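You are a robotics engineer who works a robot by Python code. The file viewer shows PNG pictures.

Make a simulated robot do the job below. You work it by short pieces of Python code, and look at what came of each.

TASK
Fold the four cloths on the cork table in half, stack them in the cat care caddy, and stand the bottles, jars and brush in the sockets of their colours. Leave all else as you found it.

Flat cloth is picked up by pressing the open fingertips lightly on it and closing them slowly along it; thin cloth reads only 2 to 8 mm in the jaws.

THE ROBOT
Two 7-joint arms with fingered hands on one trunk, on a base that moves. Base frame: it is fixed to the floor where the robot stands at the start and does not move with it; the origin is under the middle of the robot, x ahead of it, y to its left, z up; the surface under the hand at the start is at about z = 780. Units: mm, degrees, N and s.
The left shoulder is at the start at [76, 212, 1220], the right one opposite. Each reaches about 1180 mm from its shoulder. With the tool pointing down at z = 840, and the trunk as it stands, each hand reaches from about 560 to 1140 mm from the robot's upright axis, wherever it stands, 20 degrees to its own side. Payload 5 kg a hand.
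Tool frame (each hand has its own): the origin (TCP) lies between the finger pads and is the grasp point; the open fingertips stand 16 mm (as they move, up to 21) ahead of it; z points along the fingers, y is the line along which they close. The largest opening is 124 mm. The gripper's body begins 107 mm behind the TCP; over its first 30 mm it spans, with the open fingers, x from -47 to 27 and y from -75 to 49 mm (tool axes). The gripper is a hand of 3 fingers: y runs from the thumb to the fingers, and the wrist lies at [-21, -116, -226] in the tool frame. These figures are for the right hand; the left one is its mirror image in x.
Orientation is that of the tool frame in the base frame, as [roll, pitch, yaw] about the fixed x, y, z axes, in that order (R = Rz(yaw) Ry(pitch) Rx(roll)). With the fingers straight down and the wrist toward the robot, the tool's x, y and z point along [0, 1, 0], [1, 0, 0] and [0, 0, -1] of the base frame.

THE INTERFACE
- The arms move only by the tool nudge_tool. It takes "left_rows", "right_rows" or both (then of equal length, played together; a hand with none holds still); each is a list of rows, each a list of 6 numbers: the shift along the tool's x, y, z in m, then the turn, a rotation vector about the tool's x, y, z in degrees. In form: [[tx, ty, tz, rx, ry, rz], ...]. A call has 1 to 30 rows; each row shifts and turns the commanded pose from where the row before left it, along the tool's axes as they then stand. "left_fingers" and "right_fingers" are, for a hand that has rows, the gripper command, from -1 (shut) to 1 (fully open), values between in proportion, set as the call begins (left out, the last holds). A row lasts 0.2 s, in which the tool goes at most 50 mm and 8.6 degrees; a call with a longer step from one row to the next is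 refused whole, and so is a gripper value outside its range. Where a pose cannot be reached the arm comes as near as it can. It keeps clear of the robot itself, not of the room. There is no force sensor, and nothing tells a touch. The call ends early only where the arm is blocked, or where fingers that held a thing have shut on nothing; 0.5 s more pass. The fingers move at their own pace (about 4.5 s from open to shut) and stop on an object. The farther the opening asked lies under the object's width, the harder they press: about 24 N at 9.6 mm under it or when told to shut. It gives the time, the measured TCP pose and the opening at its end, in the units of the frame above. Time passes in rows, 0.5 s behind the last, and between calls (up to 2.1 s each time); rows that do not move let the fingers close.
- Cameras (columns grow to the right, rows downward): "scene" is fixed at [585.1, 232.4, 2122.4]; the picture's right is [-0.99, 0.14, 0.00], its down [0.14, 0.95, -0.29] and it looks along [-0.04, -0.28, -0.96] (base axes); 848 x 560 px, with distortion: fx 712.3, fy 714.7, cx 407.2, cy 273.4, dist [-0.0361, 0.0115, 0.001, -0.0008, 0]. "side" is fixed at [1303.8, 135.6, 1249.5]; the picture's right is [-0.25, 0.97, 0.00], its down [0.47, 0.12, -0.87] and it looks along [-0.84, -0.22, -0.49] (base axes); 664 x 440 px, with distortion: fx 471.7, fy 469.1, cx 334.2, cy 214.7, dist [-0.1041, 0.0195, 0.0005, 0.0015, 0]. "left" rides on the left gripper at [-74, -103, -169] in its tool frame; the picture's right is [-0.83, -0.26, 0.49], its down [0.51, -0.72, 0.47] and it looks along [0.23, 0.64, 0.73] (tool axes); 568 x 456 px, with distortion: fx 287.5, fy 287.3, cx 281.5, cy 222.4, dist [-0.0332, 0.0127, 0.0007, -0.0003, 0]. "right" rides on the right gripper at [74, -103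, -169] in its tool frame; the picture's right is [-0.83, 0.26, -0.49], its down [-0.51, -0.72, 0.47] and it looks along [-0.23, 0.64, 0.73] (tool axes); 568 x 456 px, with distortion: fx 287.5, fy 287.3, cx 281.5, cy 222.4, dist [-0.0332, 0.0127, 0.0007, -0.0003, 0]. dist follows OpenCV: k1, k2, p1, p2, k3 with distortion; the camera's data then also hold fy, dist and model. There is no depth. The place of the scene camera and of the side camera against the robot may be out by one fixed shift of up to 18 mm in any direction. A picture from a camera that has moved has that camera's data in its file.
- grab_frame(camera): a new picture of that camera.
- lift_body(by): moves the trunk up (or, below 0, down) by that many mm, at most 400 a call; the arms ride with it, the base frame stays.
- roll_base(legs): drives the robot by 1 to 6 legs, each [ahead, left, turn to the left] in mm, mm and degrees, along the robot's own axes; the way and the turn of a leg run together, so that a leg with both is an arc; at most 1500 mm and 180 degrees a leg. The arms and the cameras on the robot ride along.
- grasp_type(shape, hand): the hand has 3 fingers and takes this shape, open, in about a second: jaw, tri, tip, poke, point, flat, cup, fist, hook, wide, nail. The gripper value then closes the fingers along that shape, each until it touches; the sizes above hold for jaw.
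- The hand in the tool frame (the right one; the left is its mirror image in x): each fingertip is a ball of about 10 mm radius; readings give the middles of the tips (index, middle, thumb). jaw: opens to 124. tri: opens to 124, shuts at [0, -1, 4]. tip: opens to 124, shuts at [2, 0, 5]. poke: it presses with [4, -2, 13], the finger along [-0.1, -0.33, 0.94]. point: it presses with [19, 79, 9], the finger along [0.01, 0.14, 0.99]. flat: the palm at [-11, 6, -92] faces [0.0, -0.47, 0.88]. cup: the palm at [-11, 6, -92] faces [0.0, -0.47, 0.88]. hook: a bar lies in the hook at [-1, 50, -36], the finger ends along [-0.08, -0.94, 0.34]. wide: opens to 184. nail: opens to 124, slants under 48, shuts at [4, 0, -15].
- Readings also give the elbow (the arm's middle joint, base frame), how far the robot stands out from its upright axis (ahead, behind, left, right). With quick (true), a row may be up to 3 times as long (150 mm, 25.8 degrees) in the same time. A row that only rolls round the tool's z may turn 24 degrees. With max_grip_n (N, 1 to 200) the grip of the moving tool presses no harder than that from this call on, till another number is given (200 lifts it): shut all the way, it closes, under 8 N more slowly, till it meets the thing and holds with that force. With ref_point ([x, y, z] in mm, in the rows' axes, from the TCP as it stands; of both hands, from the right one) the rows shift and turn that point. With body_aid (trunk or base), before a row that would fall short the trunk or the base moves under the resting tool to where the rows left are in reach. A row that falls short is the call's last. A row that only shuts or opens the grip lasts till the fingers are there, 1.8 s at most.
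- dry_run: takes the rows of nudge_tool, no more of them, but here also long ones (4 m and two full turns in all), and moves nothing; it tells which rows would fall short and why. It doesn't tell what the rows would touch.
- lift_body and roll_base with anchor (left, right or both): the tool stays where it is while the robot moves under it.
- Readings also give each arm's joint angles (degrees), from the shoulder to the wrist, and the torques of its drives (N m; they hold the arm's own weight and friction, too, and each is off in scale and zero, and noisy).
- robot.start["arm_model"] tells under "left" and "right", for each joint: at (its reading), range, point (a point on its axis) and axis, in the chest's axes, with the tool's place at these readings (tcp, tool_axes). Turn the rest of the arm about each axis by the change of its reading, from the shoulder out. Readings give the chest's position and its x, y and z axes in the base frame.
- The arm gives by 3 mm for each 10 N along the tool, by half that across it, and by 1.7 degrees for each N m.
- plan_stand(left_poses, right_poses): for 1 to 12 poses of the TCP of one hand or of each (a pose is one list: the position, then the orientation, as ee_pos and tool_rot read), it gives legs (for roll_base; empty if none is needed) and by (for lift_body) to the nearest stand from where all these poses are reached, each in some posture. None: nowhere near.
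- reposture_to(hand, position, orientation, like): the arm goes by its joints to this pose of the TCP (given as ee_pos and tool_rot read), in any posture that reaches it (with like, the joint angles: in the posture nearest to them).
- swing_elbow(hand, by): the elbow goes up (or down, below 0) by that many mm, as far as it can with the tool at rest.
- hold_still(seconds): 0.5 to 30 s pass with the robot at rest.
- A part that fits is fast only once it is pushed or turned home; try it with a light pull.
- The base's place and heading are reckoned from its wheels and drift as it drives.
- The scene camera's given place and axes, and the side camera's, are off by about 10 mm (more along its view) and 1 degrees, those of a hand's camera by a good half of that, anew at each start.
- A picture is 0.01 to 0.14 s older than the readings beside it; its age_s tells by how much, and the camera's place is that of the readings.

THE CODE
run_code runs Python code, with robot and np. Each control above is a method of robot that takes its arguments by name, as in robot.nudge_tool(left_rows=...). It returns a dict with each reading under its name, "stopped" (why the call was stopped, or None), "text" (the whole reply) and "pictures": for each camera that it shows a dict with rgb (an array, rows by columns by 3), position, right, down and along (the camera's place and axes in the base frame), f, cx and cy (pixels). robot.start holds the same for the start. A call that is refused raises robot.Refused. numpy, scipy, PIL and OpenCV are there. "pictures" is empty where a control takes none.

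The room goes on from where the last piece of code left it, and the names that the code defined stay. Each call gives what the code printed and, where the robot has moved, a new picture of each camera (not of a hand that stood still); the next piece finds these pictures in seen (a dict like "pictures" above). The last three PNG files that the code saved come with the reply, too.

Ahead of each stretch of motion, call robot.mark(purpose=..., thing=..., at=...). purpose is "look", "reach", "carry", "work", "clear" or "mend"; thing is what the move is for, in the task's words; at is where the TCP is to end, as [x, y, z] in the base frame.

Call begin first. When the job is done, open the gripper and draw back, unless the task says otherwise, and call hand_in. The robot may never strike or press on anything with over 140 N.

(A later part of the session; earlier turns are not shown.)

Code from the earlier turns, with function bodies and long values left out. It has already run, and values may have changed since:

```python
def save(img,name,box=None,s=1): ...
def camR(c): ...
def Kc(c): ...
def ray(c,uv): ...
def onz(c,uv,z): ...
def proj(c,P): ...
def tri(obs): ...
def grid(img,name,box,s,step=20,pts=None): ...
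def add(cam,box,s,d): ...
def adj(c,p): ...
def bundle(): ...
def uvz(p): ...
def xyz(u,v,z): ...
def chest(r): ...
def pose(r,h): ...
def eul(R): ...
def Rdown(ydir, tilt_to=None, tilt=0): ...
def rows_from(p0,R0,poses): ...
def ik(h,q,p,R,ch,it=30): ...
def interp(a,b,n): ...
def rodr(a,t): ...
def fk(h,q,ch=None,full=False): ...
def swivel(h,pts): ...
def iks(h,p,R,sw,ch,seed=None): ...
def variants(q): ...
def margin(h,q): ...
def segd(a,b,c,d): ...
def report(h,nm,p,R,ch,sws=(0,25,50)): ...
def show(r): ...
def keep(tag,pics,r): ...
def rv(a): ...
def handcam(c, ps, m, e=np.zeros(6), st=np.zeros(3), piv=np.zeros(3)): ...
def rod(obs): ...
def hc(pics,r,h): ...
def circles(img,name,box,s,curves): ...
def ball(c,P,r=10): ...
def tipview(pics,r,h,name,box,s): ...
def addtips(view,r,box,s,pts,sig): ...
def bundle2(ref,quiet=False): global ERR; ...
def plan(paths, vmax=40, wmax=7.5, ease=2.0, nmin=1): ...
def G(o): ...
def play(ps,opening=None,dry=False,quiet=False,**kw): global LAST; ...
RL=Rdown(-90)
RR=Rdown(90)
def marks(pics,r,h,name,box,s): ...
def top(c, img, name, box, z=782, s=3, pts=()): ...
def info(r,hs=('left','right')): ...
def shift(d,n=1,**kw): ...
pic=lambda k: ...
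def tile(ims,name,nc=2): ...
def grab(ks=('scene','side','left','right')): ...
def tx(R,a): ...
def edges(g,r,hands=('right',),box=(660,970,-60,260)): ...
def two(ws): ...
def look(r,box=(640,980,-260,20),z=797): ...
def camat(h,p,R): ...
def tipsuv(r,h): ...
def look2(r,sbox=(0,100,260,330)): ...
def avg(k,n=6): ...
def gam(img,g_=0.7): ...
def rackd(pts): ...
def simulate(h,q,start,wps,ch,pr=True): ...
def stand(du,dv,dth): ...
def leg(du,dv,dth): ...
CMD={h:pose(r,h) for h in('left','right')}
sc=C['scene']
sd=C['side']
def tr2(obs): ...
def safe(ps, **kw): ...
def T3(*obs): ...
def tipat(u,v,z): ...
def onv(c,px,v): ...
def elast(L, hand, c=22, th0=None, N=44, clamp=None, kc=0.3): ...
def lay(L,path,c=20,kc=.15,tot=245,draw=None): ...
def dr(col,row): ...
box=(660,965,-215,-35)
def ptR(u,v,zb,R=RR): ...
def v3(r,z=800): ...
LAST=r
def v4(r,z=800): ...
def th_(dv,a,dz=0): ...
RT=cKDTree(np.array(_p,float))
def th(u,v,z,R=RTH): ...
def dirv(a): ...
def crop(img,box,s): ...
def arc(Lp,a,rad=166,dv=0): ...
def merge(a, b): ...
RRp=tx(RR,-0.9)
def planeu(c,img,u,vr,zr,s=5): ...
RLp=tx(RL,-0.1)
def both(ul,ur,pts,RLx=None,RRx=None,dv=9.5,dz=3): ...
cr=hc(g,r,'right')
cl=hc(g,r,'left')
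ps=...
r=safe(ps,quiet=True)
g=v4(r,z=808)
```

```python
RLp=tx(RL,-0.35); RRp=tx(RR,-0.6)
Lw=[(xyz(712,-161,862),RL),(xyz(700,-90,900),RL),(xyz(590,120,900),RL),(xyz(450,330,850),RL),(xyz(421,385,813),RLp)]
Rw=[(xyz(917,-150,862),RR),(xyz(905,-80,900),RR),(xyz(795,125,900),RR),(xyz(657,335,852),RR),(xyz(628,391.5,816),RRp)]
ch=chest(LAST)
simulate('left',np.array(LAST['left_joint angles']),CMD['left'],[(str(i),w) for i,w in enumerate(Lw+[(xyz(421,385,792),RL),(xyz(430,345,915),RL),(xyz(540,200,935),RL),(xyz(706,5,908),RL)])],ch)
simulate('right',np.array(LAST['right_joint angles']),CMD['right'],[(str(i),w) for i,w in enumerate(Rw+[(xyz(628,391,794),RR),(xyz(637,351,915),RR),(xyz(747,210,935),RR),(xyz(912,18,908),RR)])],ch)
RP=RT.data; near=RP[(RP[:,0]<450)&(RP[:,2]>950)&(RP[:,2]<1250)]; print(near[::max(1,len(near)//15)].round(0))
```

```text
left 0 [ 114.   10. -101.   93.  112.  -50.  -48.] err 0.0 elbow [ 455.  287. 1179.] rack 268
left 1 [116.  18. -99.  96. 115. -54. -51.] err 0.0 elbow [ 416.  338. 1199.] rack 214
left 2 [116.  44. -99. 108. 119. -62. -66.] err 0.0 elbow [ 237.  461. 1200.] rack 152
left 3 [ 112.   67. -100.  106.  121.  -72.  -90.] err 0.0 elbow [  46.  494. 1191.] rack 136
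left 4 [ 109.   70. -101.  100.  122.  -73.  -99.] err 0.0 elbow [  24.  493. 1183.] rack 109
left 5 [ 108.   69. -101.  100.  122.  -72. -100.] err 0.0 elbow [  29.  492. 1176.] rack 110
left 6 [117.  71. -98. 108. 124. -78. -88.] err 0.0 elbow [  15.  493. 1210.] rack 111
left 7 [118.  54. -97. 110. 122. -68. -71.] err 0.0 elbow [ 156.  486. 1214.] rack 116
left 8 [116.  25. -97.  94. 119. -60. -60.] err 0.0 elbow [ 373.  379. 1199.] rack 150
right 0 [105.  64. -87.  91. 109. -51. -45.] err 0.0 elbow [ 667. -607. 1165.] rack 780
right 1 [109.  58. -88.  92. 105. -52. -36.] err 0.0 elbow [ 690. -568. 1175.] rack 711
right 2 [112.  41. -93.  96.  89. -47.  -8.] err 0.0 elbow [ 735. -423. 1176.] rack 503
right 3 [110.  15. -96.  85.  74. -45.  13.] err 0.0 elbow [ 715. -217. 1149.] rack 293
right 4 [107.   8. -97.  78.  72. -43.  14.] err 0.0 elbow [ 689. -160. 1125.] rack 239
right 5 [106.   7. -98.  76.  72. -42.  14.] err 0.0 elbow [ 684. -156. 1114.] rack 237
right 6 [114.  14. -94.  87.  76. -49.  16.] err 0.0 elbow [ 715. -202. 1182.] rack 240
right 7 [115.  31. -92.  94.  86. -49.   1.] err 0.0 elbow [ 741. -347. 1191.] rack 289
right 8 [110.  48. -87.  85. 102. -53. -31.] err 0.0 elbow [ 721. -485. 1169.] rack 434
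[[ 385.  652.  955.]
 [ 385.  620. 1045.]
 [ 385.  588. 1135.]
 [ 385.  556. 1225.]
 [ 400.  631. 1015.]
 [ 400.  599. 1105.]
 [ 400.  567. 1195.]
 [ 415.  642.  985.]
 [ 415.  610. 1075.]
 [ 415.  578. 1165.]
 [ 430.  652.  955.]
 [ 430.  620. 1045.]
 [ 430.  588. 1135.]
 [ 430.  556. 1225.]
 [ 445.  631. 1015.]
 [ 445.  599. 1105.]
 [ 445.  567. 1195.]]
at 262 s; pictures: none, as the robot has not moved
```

```python
robot.mark(purpose='clear',thing='gray cloth',at=xyz(700,-90,900).tolist())
ps={'left':[(xyz(712,-160-0.6*i,834),RL) for i in range(1,5)],'right':[(xyz(917,-148-1.0*i,834),RR) for i in range(1,5)]}
r=safe(ps,opening=22,quiet=True); info(r)
g=grab(); tile([top(hc(g,r,'right'),g['right']['rgb'],None,box,z=808,s=2.7),top(hc(g,r,'left'),gam(g['left']['rgb']),None,box,z=808,s=2.7)],'c.png')
if r['left_opening']>12 and r['right_opening']>12:
    robot.mark(purpose='reach',thing='teal cloth',at=xyz(421,385,792.5).tolist())
    ps=plan({'left':Lw,'right':Rw},vmax=42,ease=2)
    if play(ps,dry=True):
        r=safe(ps,opening=50,quiet=True); info(r)
        g={k:avg(k,4) for k in ('scene','side','left','right')}
        edges(g,r,('right','left'),box=(370,680,230,540))
        tile([top(sc,g['scene']['rgb'],None,(650,975,-360,-30),z=808,s=2.8),crop(g['side']['rgb'],(20,170,250,330),4.3)],'a.png')
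```

```text
left cmd z 834.0 dev [ 0.  -0.4  0. ] rot [-0.  -0.1 -0.1] op 22.0 [[-8.7, 21.0, 5.4], [15.3, 20.0, 5.1], [0.3, -22.6, 4.4]] [26.71, -7.69, 22.0, -0.93, 0.66, 0.56, 0.81]
  right cmd z 834.0 dev [0.3 0.3 0.2] rot [ 0.1  0.2 -0. ] op 22.8 [[7.5, 21.2, 4.7], [-15.0, 19.1, 5.3], [0.3, -22.1, 3.0]] [30.76, 7.85, 17.02, 3.97, 0.96, 0.67, 0.16]
dry 19 every row is in reach
  left cmd z 813.0 dev [ 0.2 -1.4  0.6] rot [-0.   0.1 -0.1] op 48.6 [[-7.7, 34.8, 5.6], [15.3, 35.5, 4.5], [-0.8, -36.7, 2.8]] [16.95, -2.84, 20.7, -0.45, 0.96, -0.21, 0.71]
  right cmd z 816.0 dev [ 0.2 -0.2  0.8] rot [ 0.2  0.  -0.1] op 48.6 [[7.7, 34.5, 4.9], [-15.1, 35.9, 5.3], [0.3, -35.8, 2.5]] [41.61, -2.47, 16.28, 4.47, -0.05, 1.23, 0.15]
at 267 s; pictures: scene, right, left, side, c.png, b.png, a.png
```

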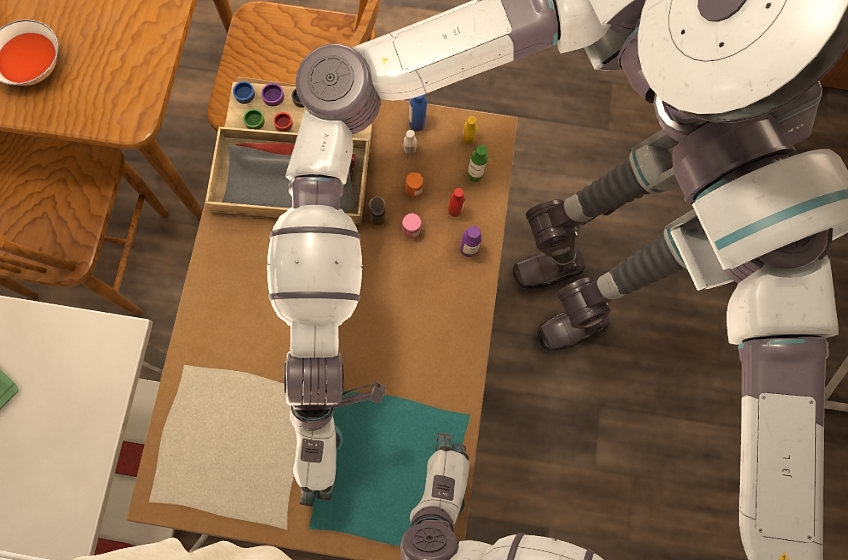

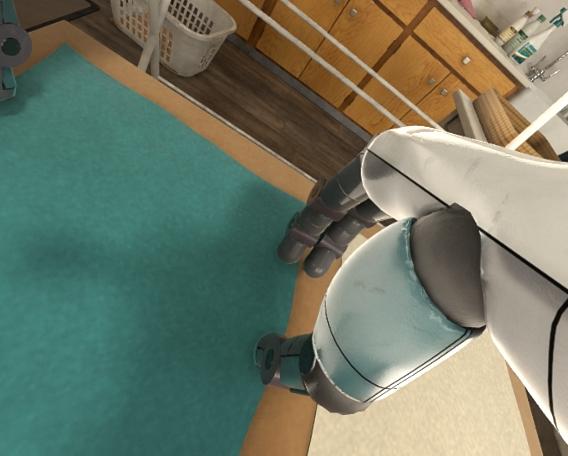

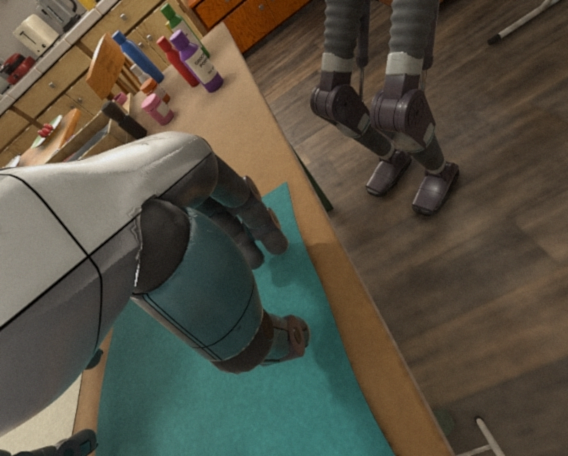

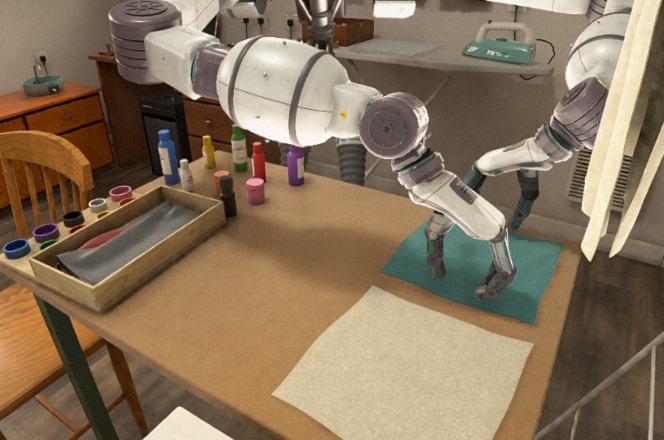

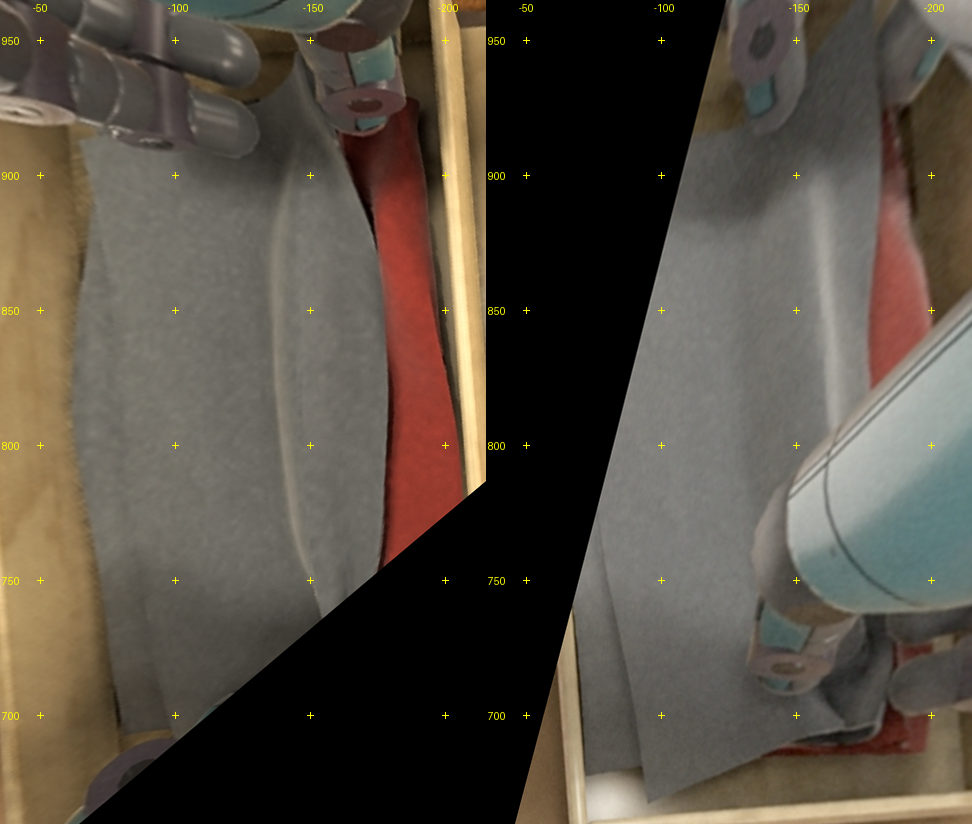

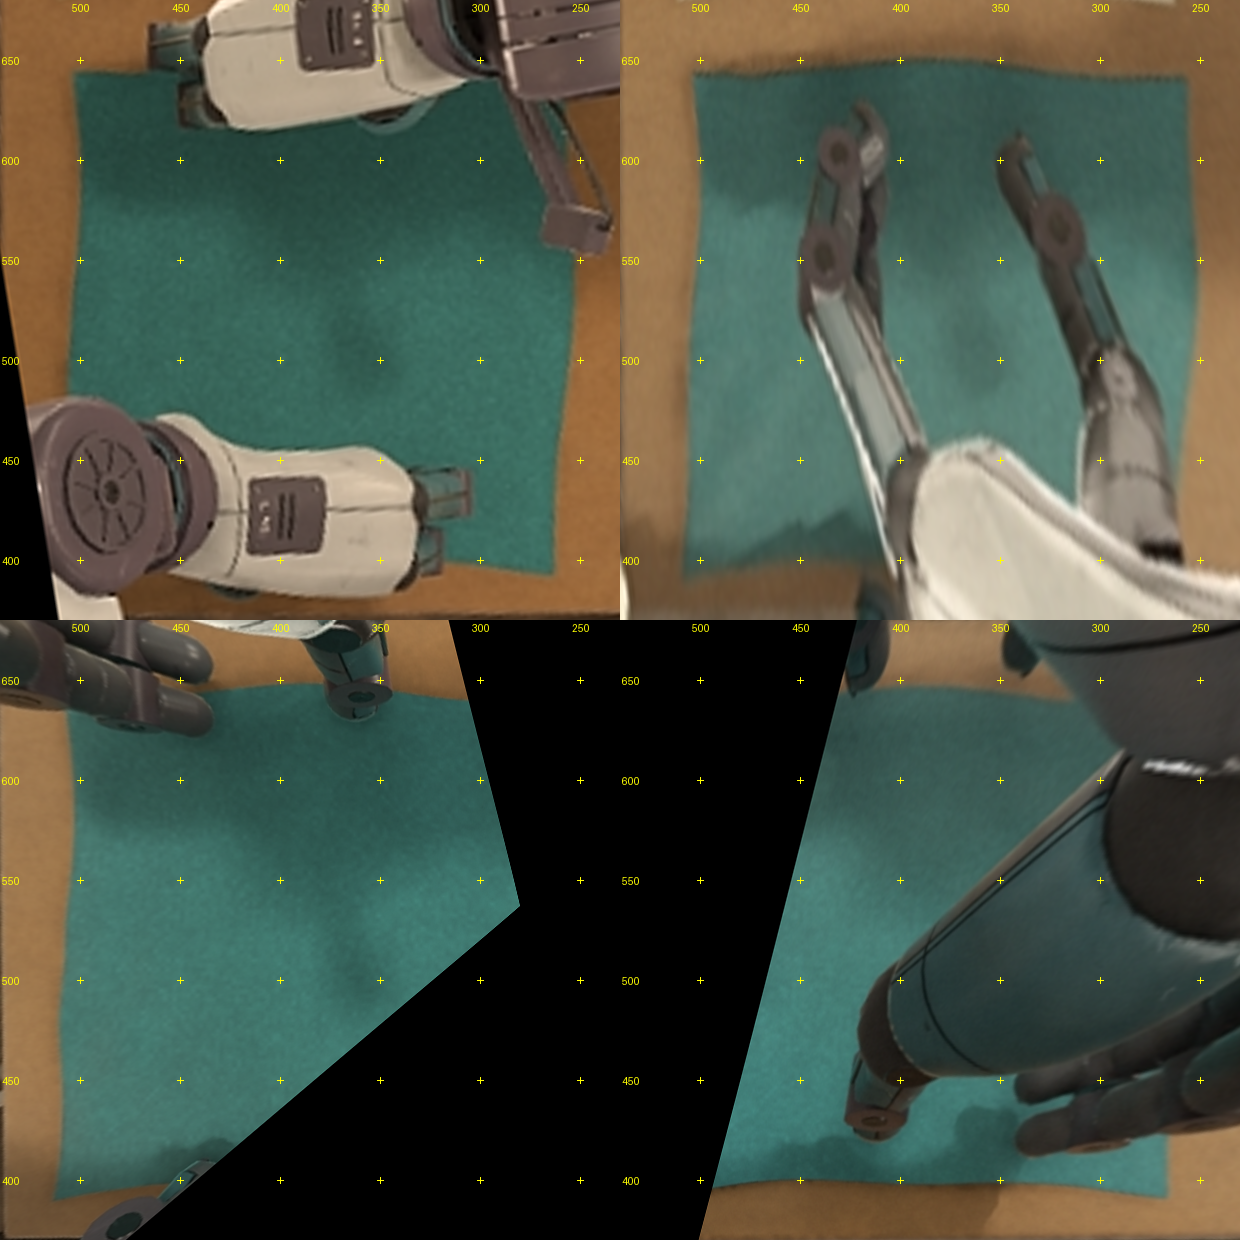

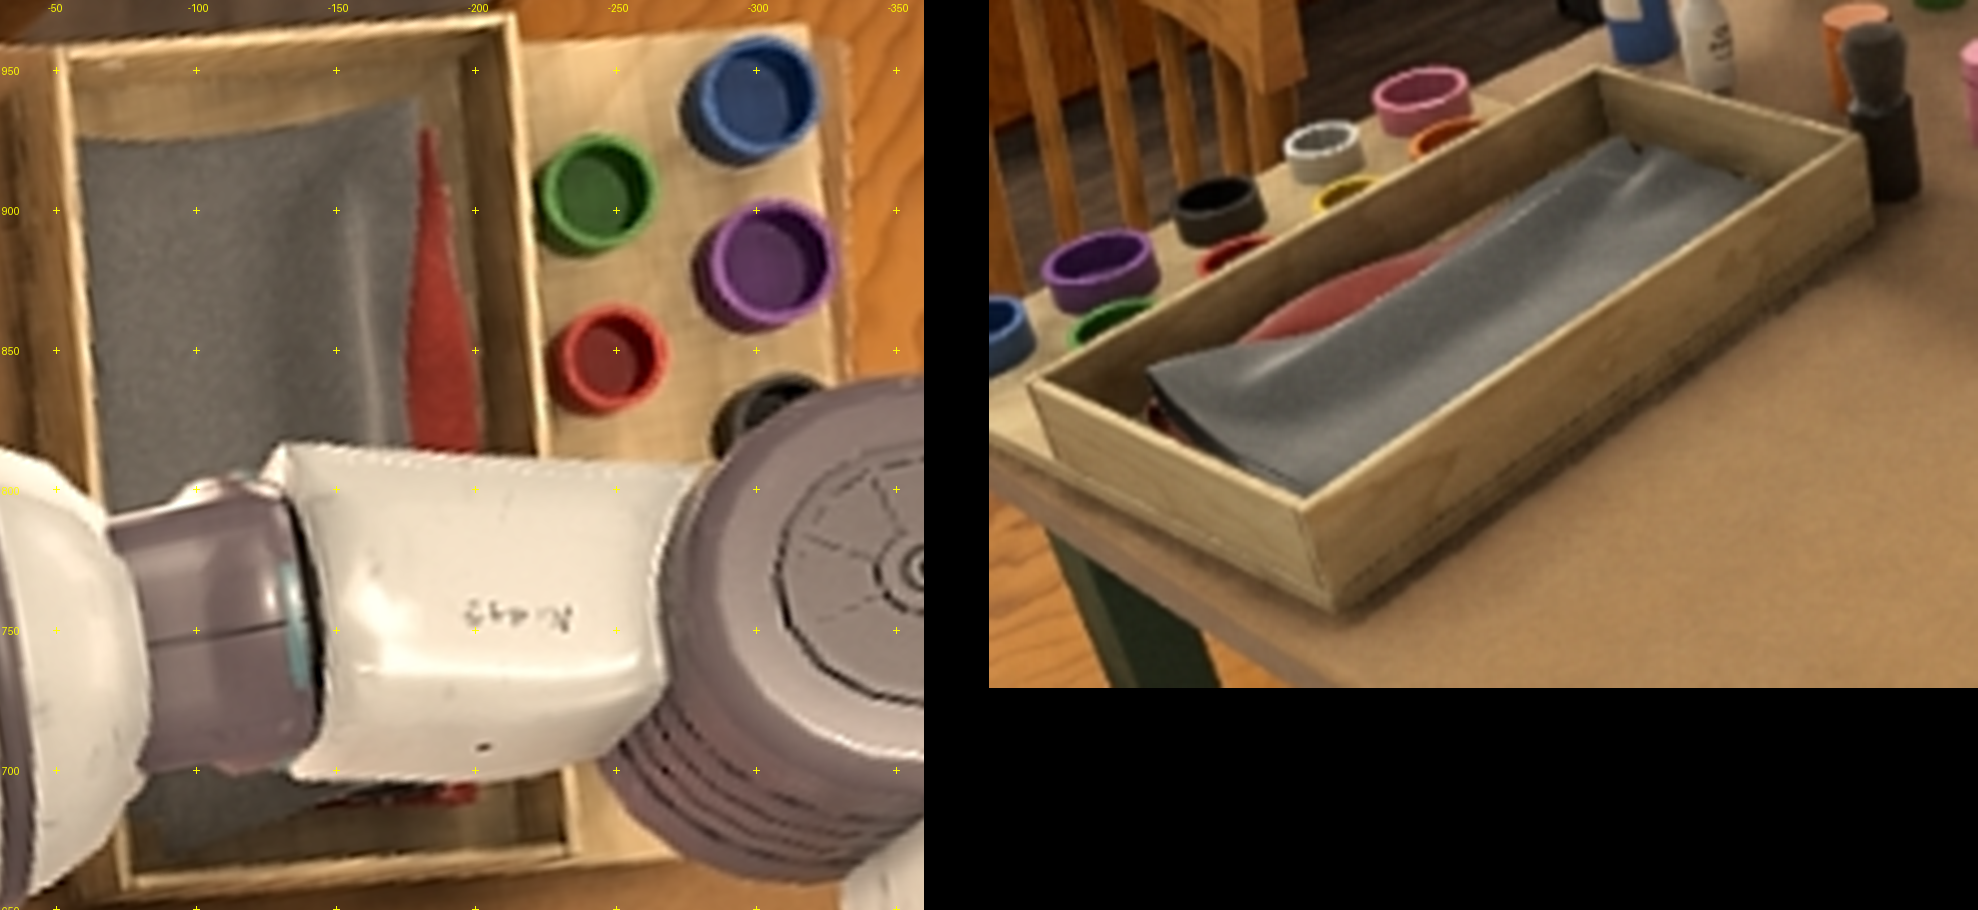

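```python
ps=plan({'left':[(xyz(421,388,803),RLp),(xyz(421,388,792.5),RLp)],'right':[(xyz(625,393,806),RRp),(xyz(625,393,794.5),RRp)]},vmax=8,ease=1.5)
r=safe(ps,quiet=True); info(r)
robot.mark(purpose='work',thing='teal cloth',at=xyz(430,345,915).tolist())
r=safe({h:[CMD[h]]*11 for h in CMD},opening=0,quiet=True); info(r)
g=grab(); edges(g,r,('right','left'),box=(370,680,230,540))
tile([crop(g['right']['rgb'],(0,60,400,456),2.2),crop(gam(g['left']['rgb']),(60,130,460,456),2.4)],'a.png')
```

```text
left cmd z 792.5 dev [-0.5 -1.6  3.4] rot [ 0.2  0.1 -0.1] op 49.0 [[-7.7, 34.8, 5.6], [15.3, 35.5, 4.5], [-0.8, -36.7, 2.8]] [15.58, 0.11, 17.83, -0.15, 0.5, -0.2, 0.62]
  right cmd z 794.5 dev [-0.1 -0.   4.8] rot [ 0.  -0.1 -0. ] op 50.2 [[7.7, 34.5, 4.9], [-15.1, 35.9, 5.3], [0.3, -35.8, 2.5]] [36.88, -3.38, 12.22, 4.06, 0.04, 0.42, 0.07]
  left cmd z 792.5 dev [ 0.4 -2.   6.2] rot [0.1 0.2 0. ] op 0.0 [[-12.7, 3.1, 4.0], [16.2, 2.7, 3.1], [0.8, -3.5, -0.7]] [11.92, -0.39, 14.72, -2.33, -0.55, 0.09, 0.61]
  right cmd z 794.5 dev [-0.3 -0.7  3.7] rot [-0.  -0.1 -0.1] op 3.4 [[7.3, 8.7, 2.8], [-13.9, 2.1, 3.9], [1.6, -8.9, 1.1]] [39.03, -3.03, 14.1, 4.29, -0.05, 0.68, 0.18]
at 273 s; pictures: scene, right, left, side, b.png, a.png
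```

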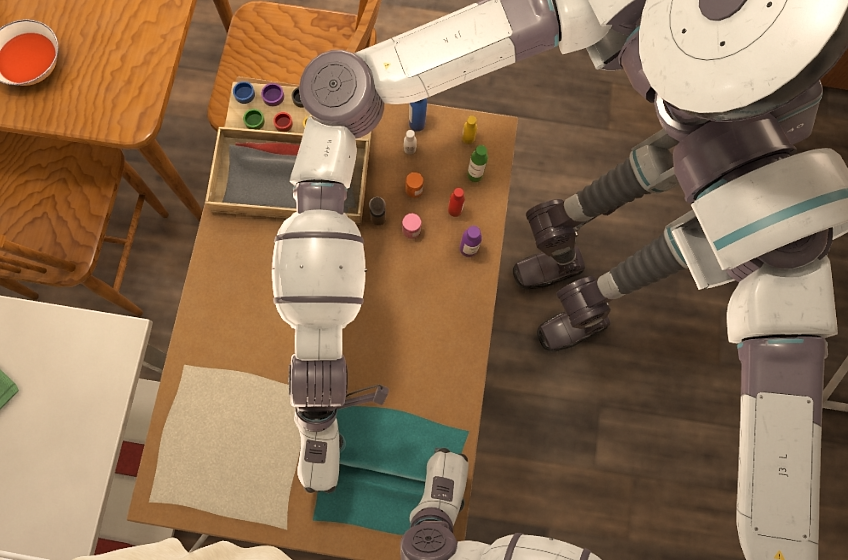

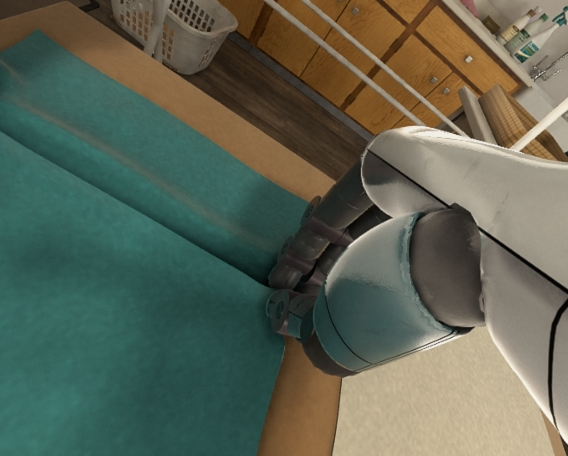

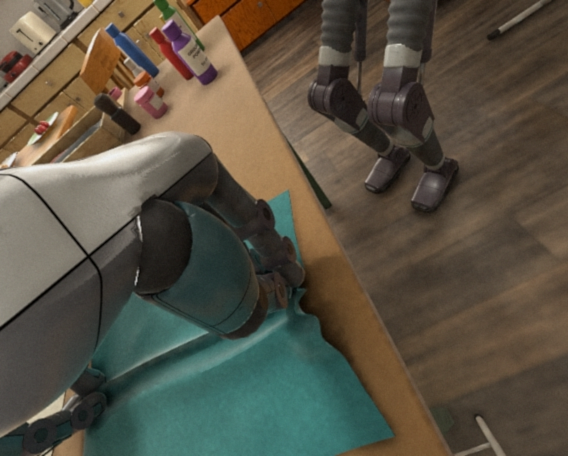

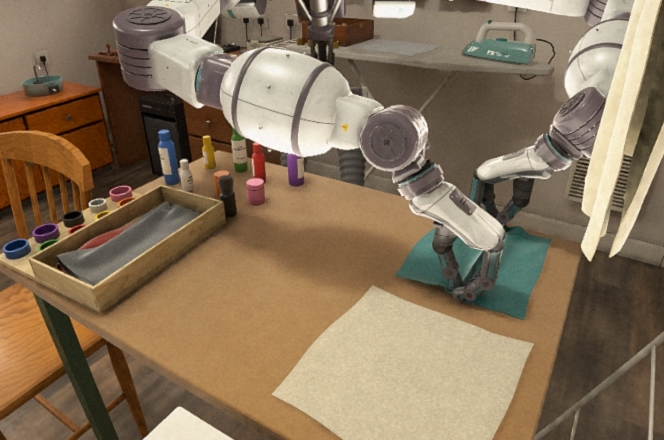

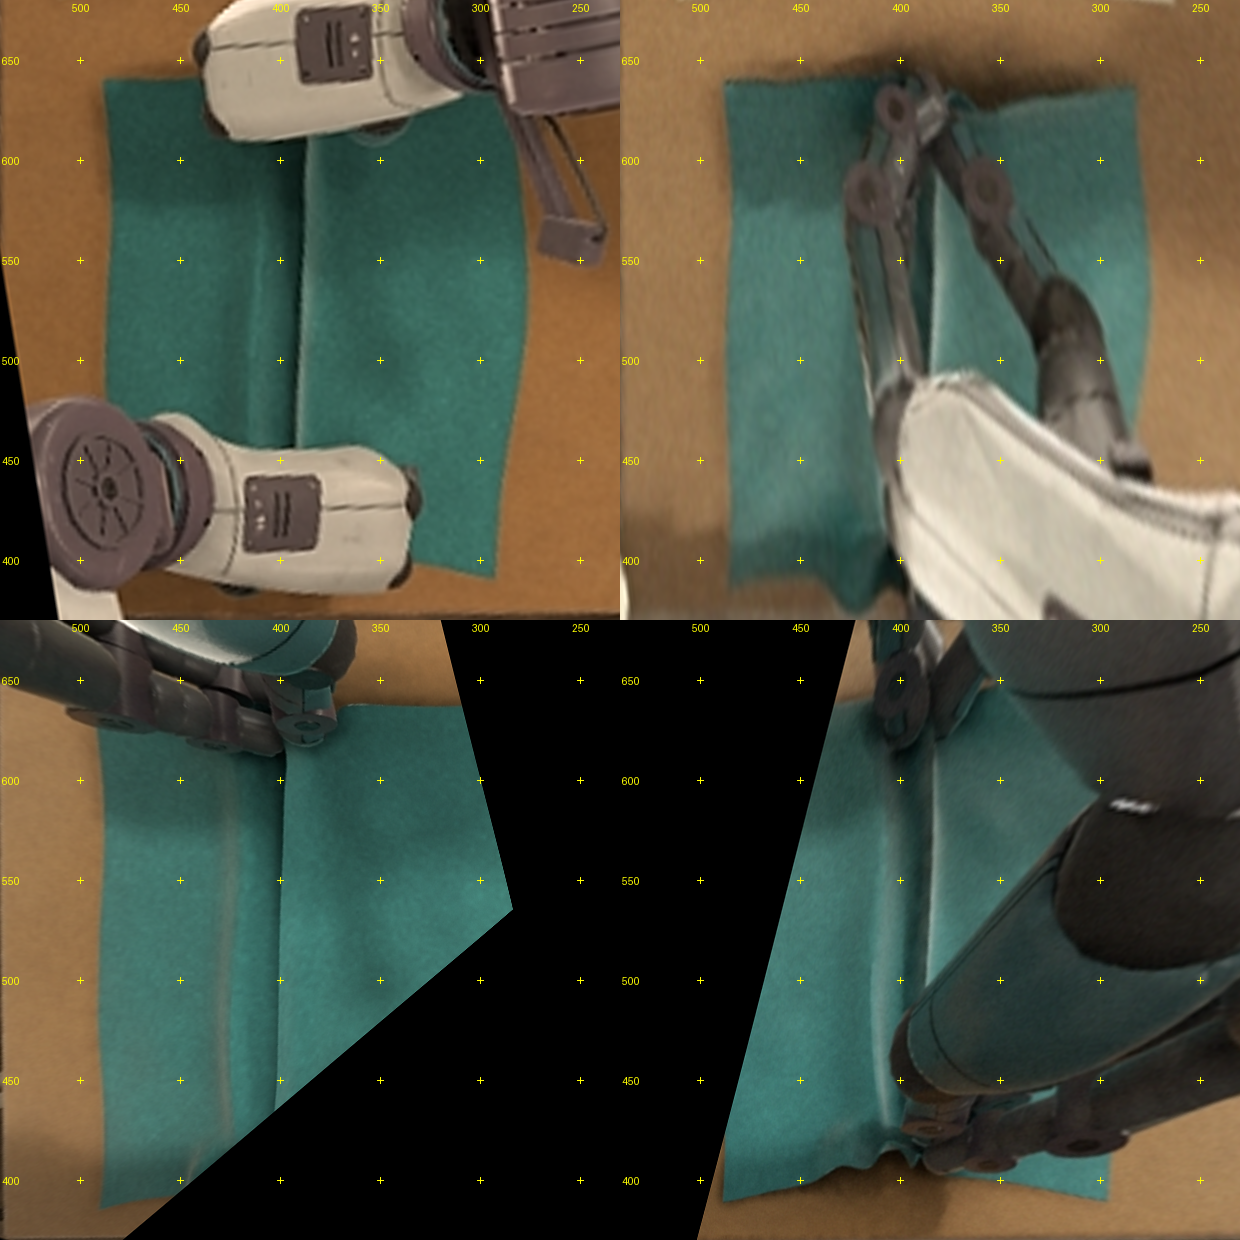

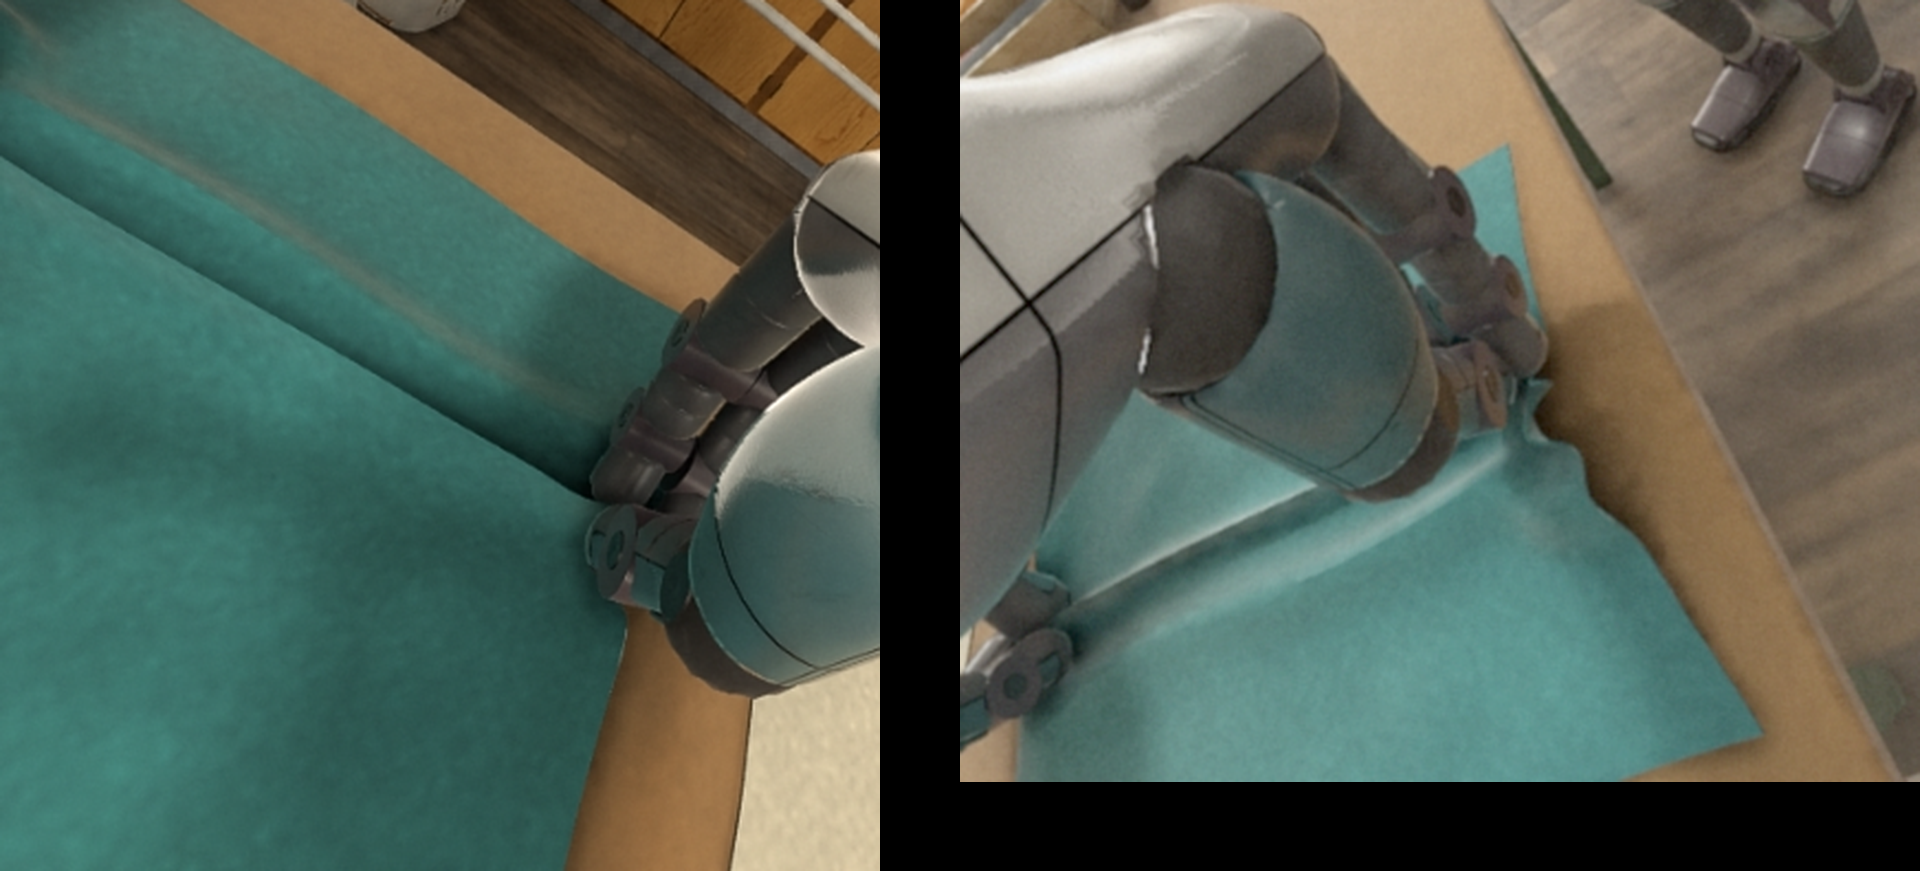

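```python
ps=plan({'left':[(xyz(421,386,820),RLp),(xyz(428,352,900),RL)],'right':[(xyz(625,391,823),RRp),(xyz(633,357,903),RR)]},vmax=22)
r=safe(ps,quiet=True); info(r)
g=grab(); tile([crop(g['right']['rgb'],(0,60,400,456),2.2),crop(gam(g['left']['rgb']),(60,130,460,456),2.4)],'a.png'); save(g['side']['rgb'],'b.png',(360,100,580,320),6)
```

```text
left cmd z 900.0 dev [ 0.2 -0.6  0.7] rot [ 0.2 -0.  -0.1] op 0.0 [[-13.0, 0.3, 3.3], [16.0, 4.5, 4.0], [2.2, -4.2, 0.0]] [17.19, -4.12, 21.22, -0.85, 0.8, -0.15, 0.74]
  right cmd z 903.0 dev [-0.3 -0.3  1.8] rot [ 0.   0.1 -0.1] op 2.7 [[8.0, 9.0, 4.4], [-14.0, 0.7, 4.3], [1.6, -8.9, 1.1]] [41.38, -1.68, 17.39, 3.27, -0.03, 1.16, 0.18]
at 276 s; pictures: scene, right, left, side, a.png, b.png
```

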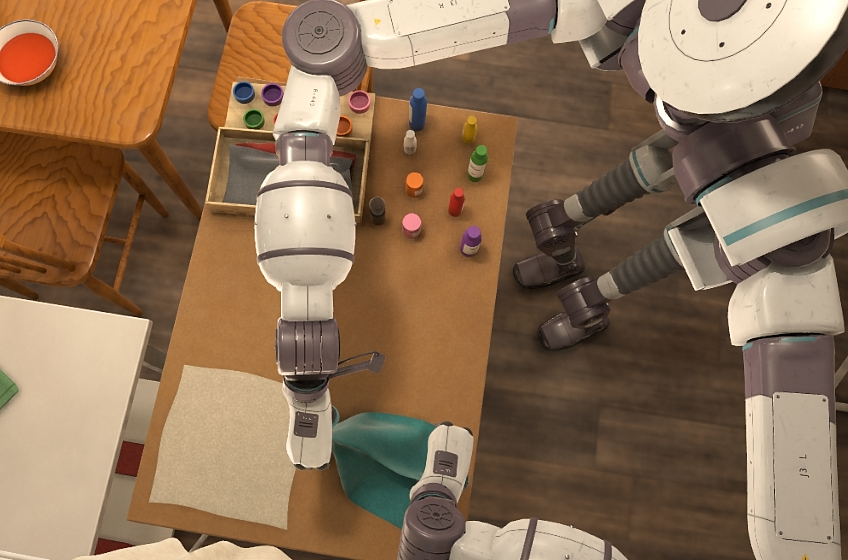

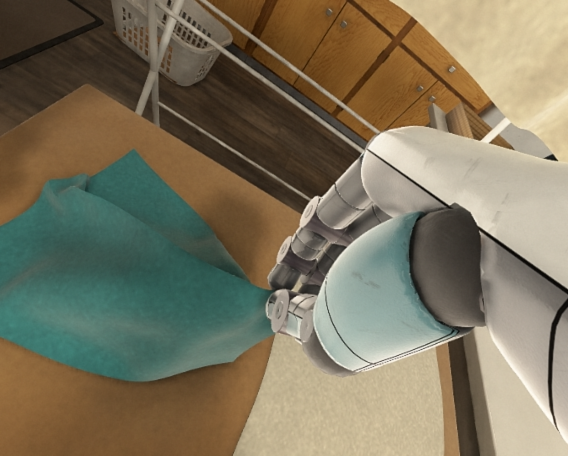

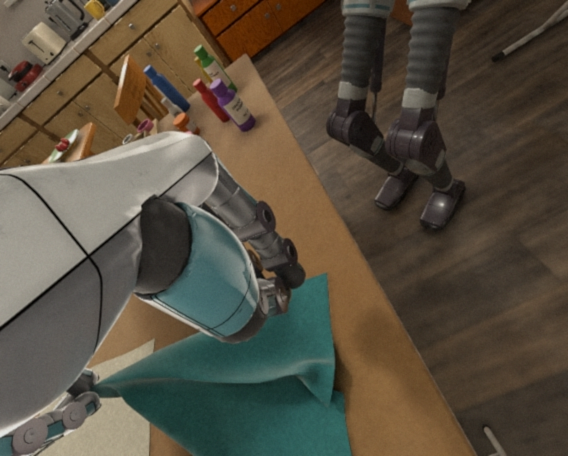

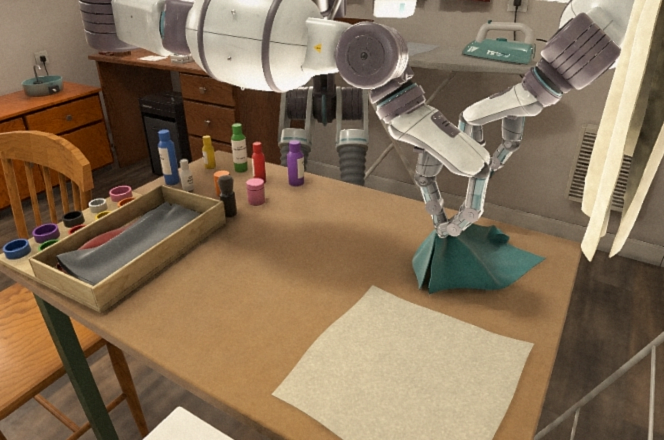

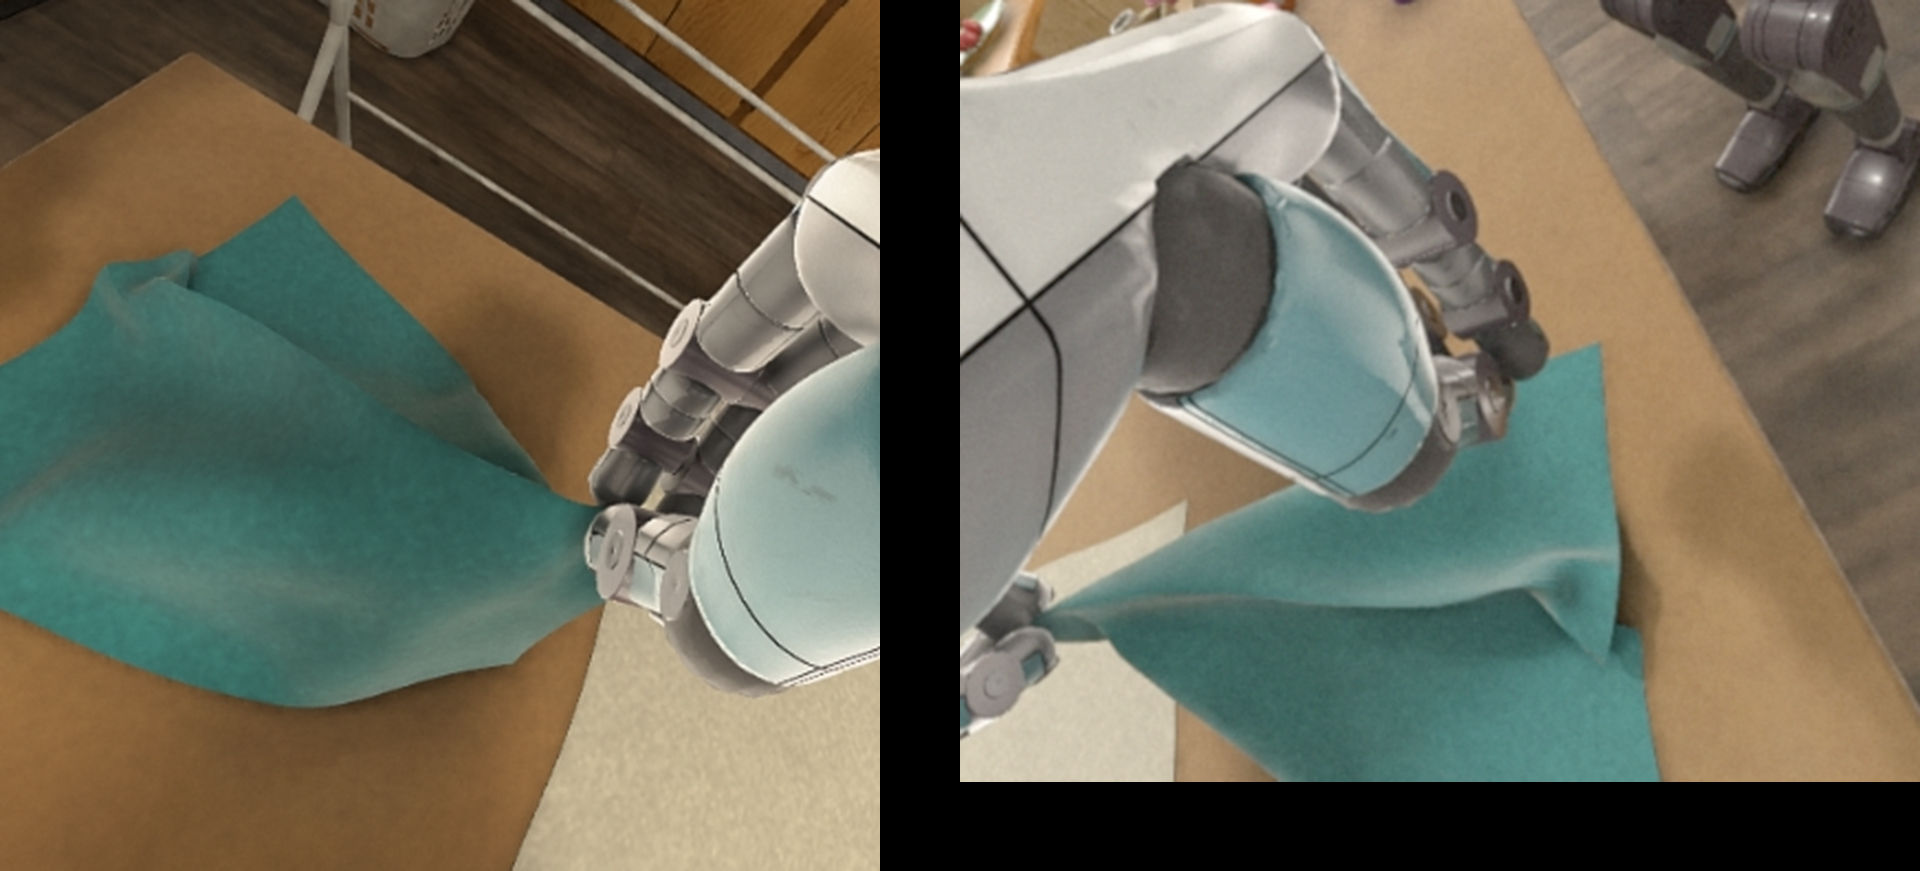

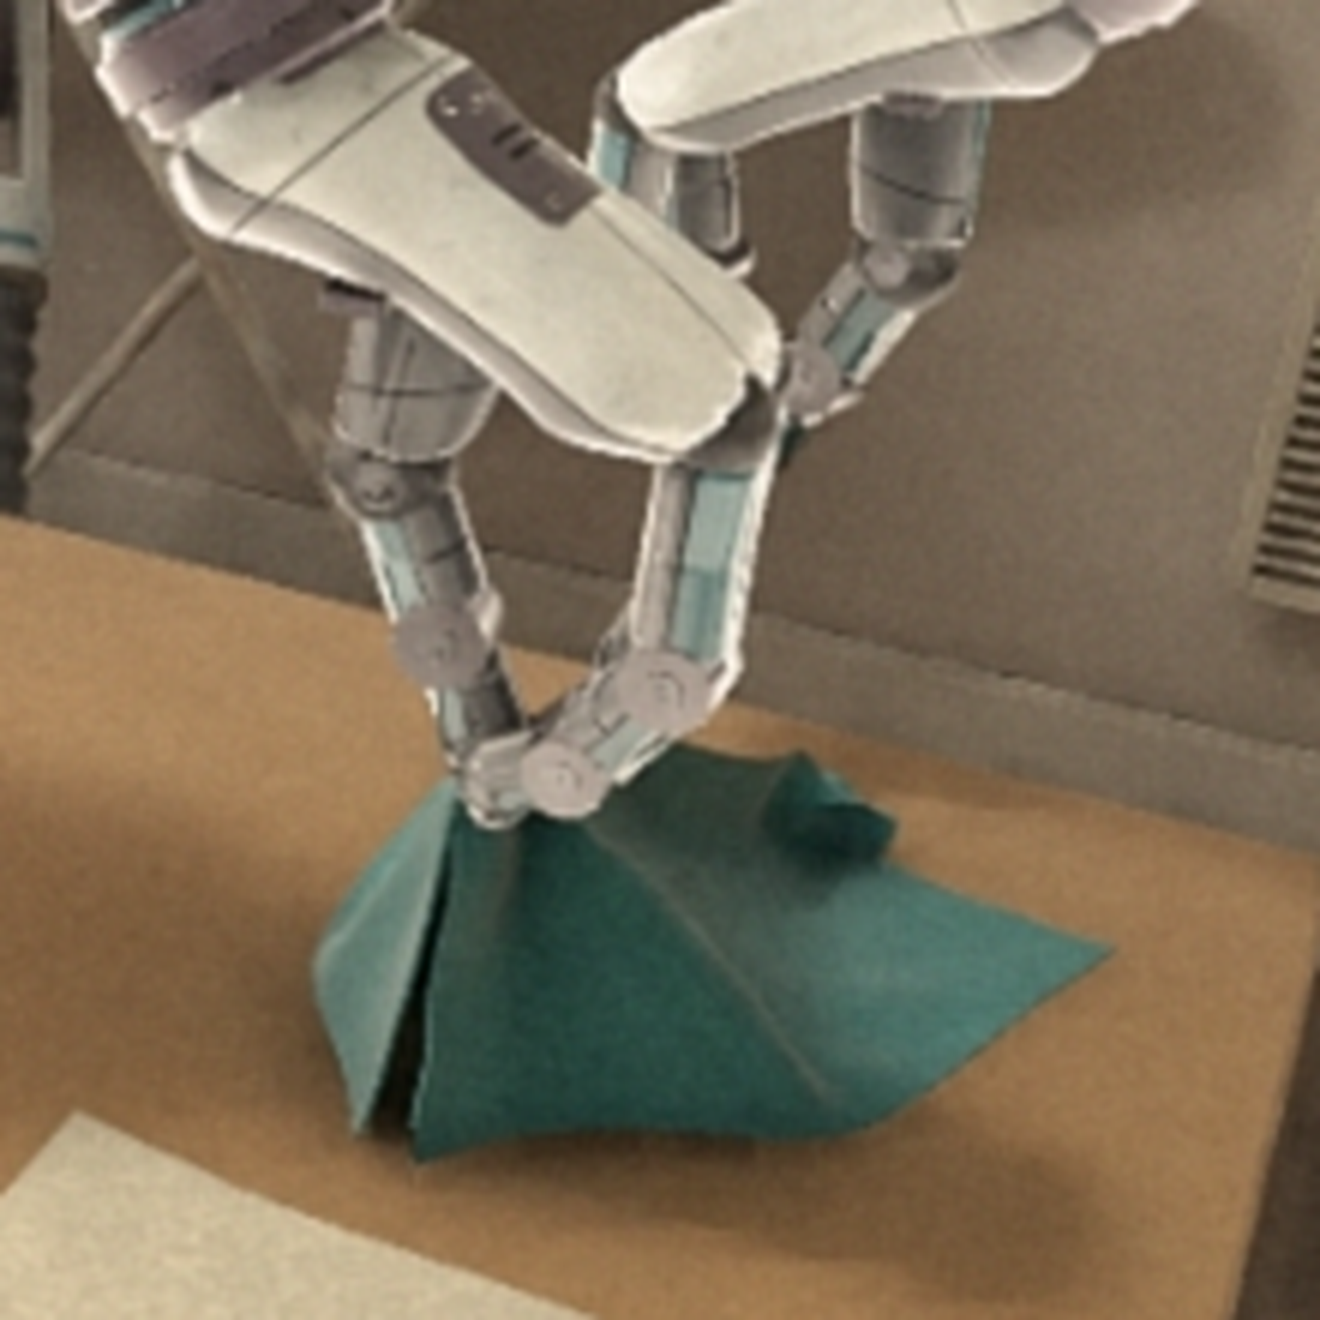

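```python
g={k:avg(k,5) for k in ('scene','side','left','right')}
cr=hc(g,r,'right'); cl=hc(g,r,'left')
bx=(390,560,260,510)
tile([top(sc,g['scene']['rgb'],None,bx,s=3.8),top(sd,g['side']['rgb'],None,bx,s=3.8),top(cr,g['right']['rgb'],None,bx,s=3.8),top(cl,gam(g['left']['rgb']),None,bx,s=3.8)],'b.png')
tile([crop(g['right']['rgb'],(0,140,160,280),6),crop(gam(g['left']['rgb']),(240,300,400,456),6)],'a.png')
```

```text
at 276 s; pictures: b.png, a.png
```

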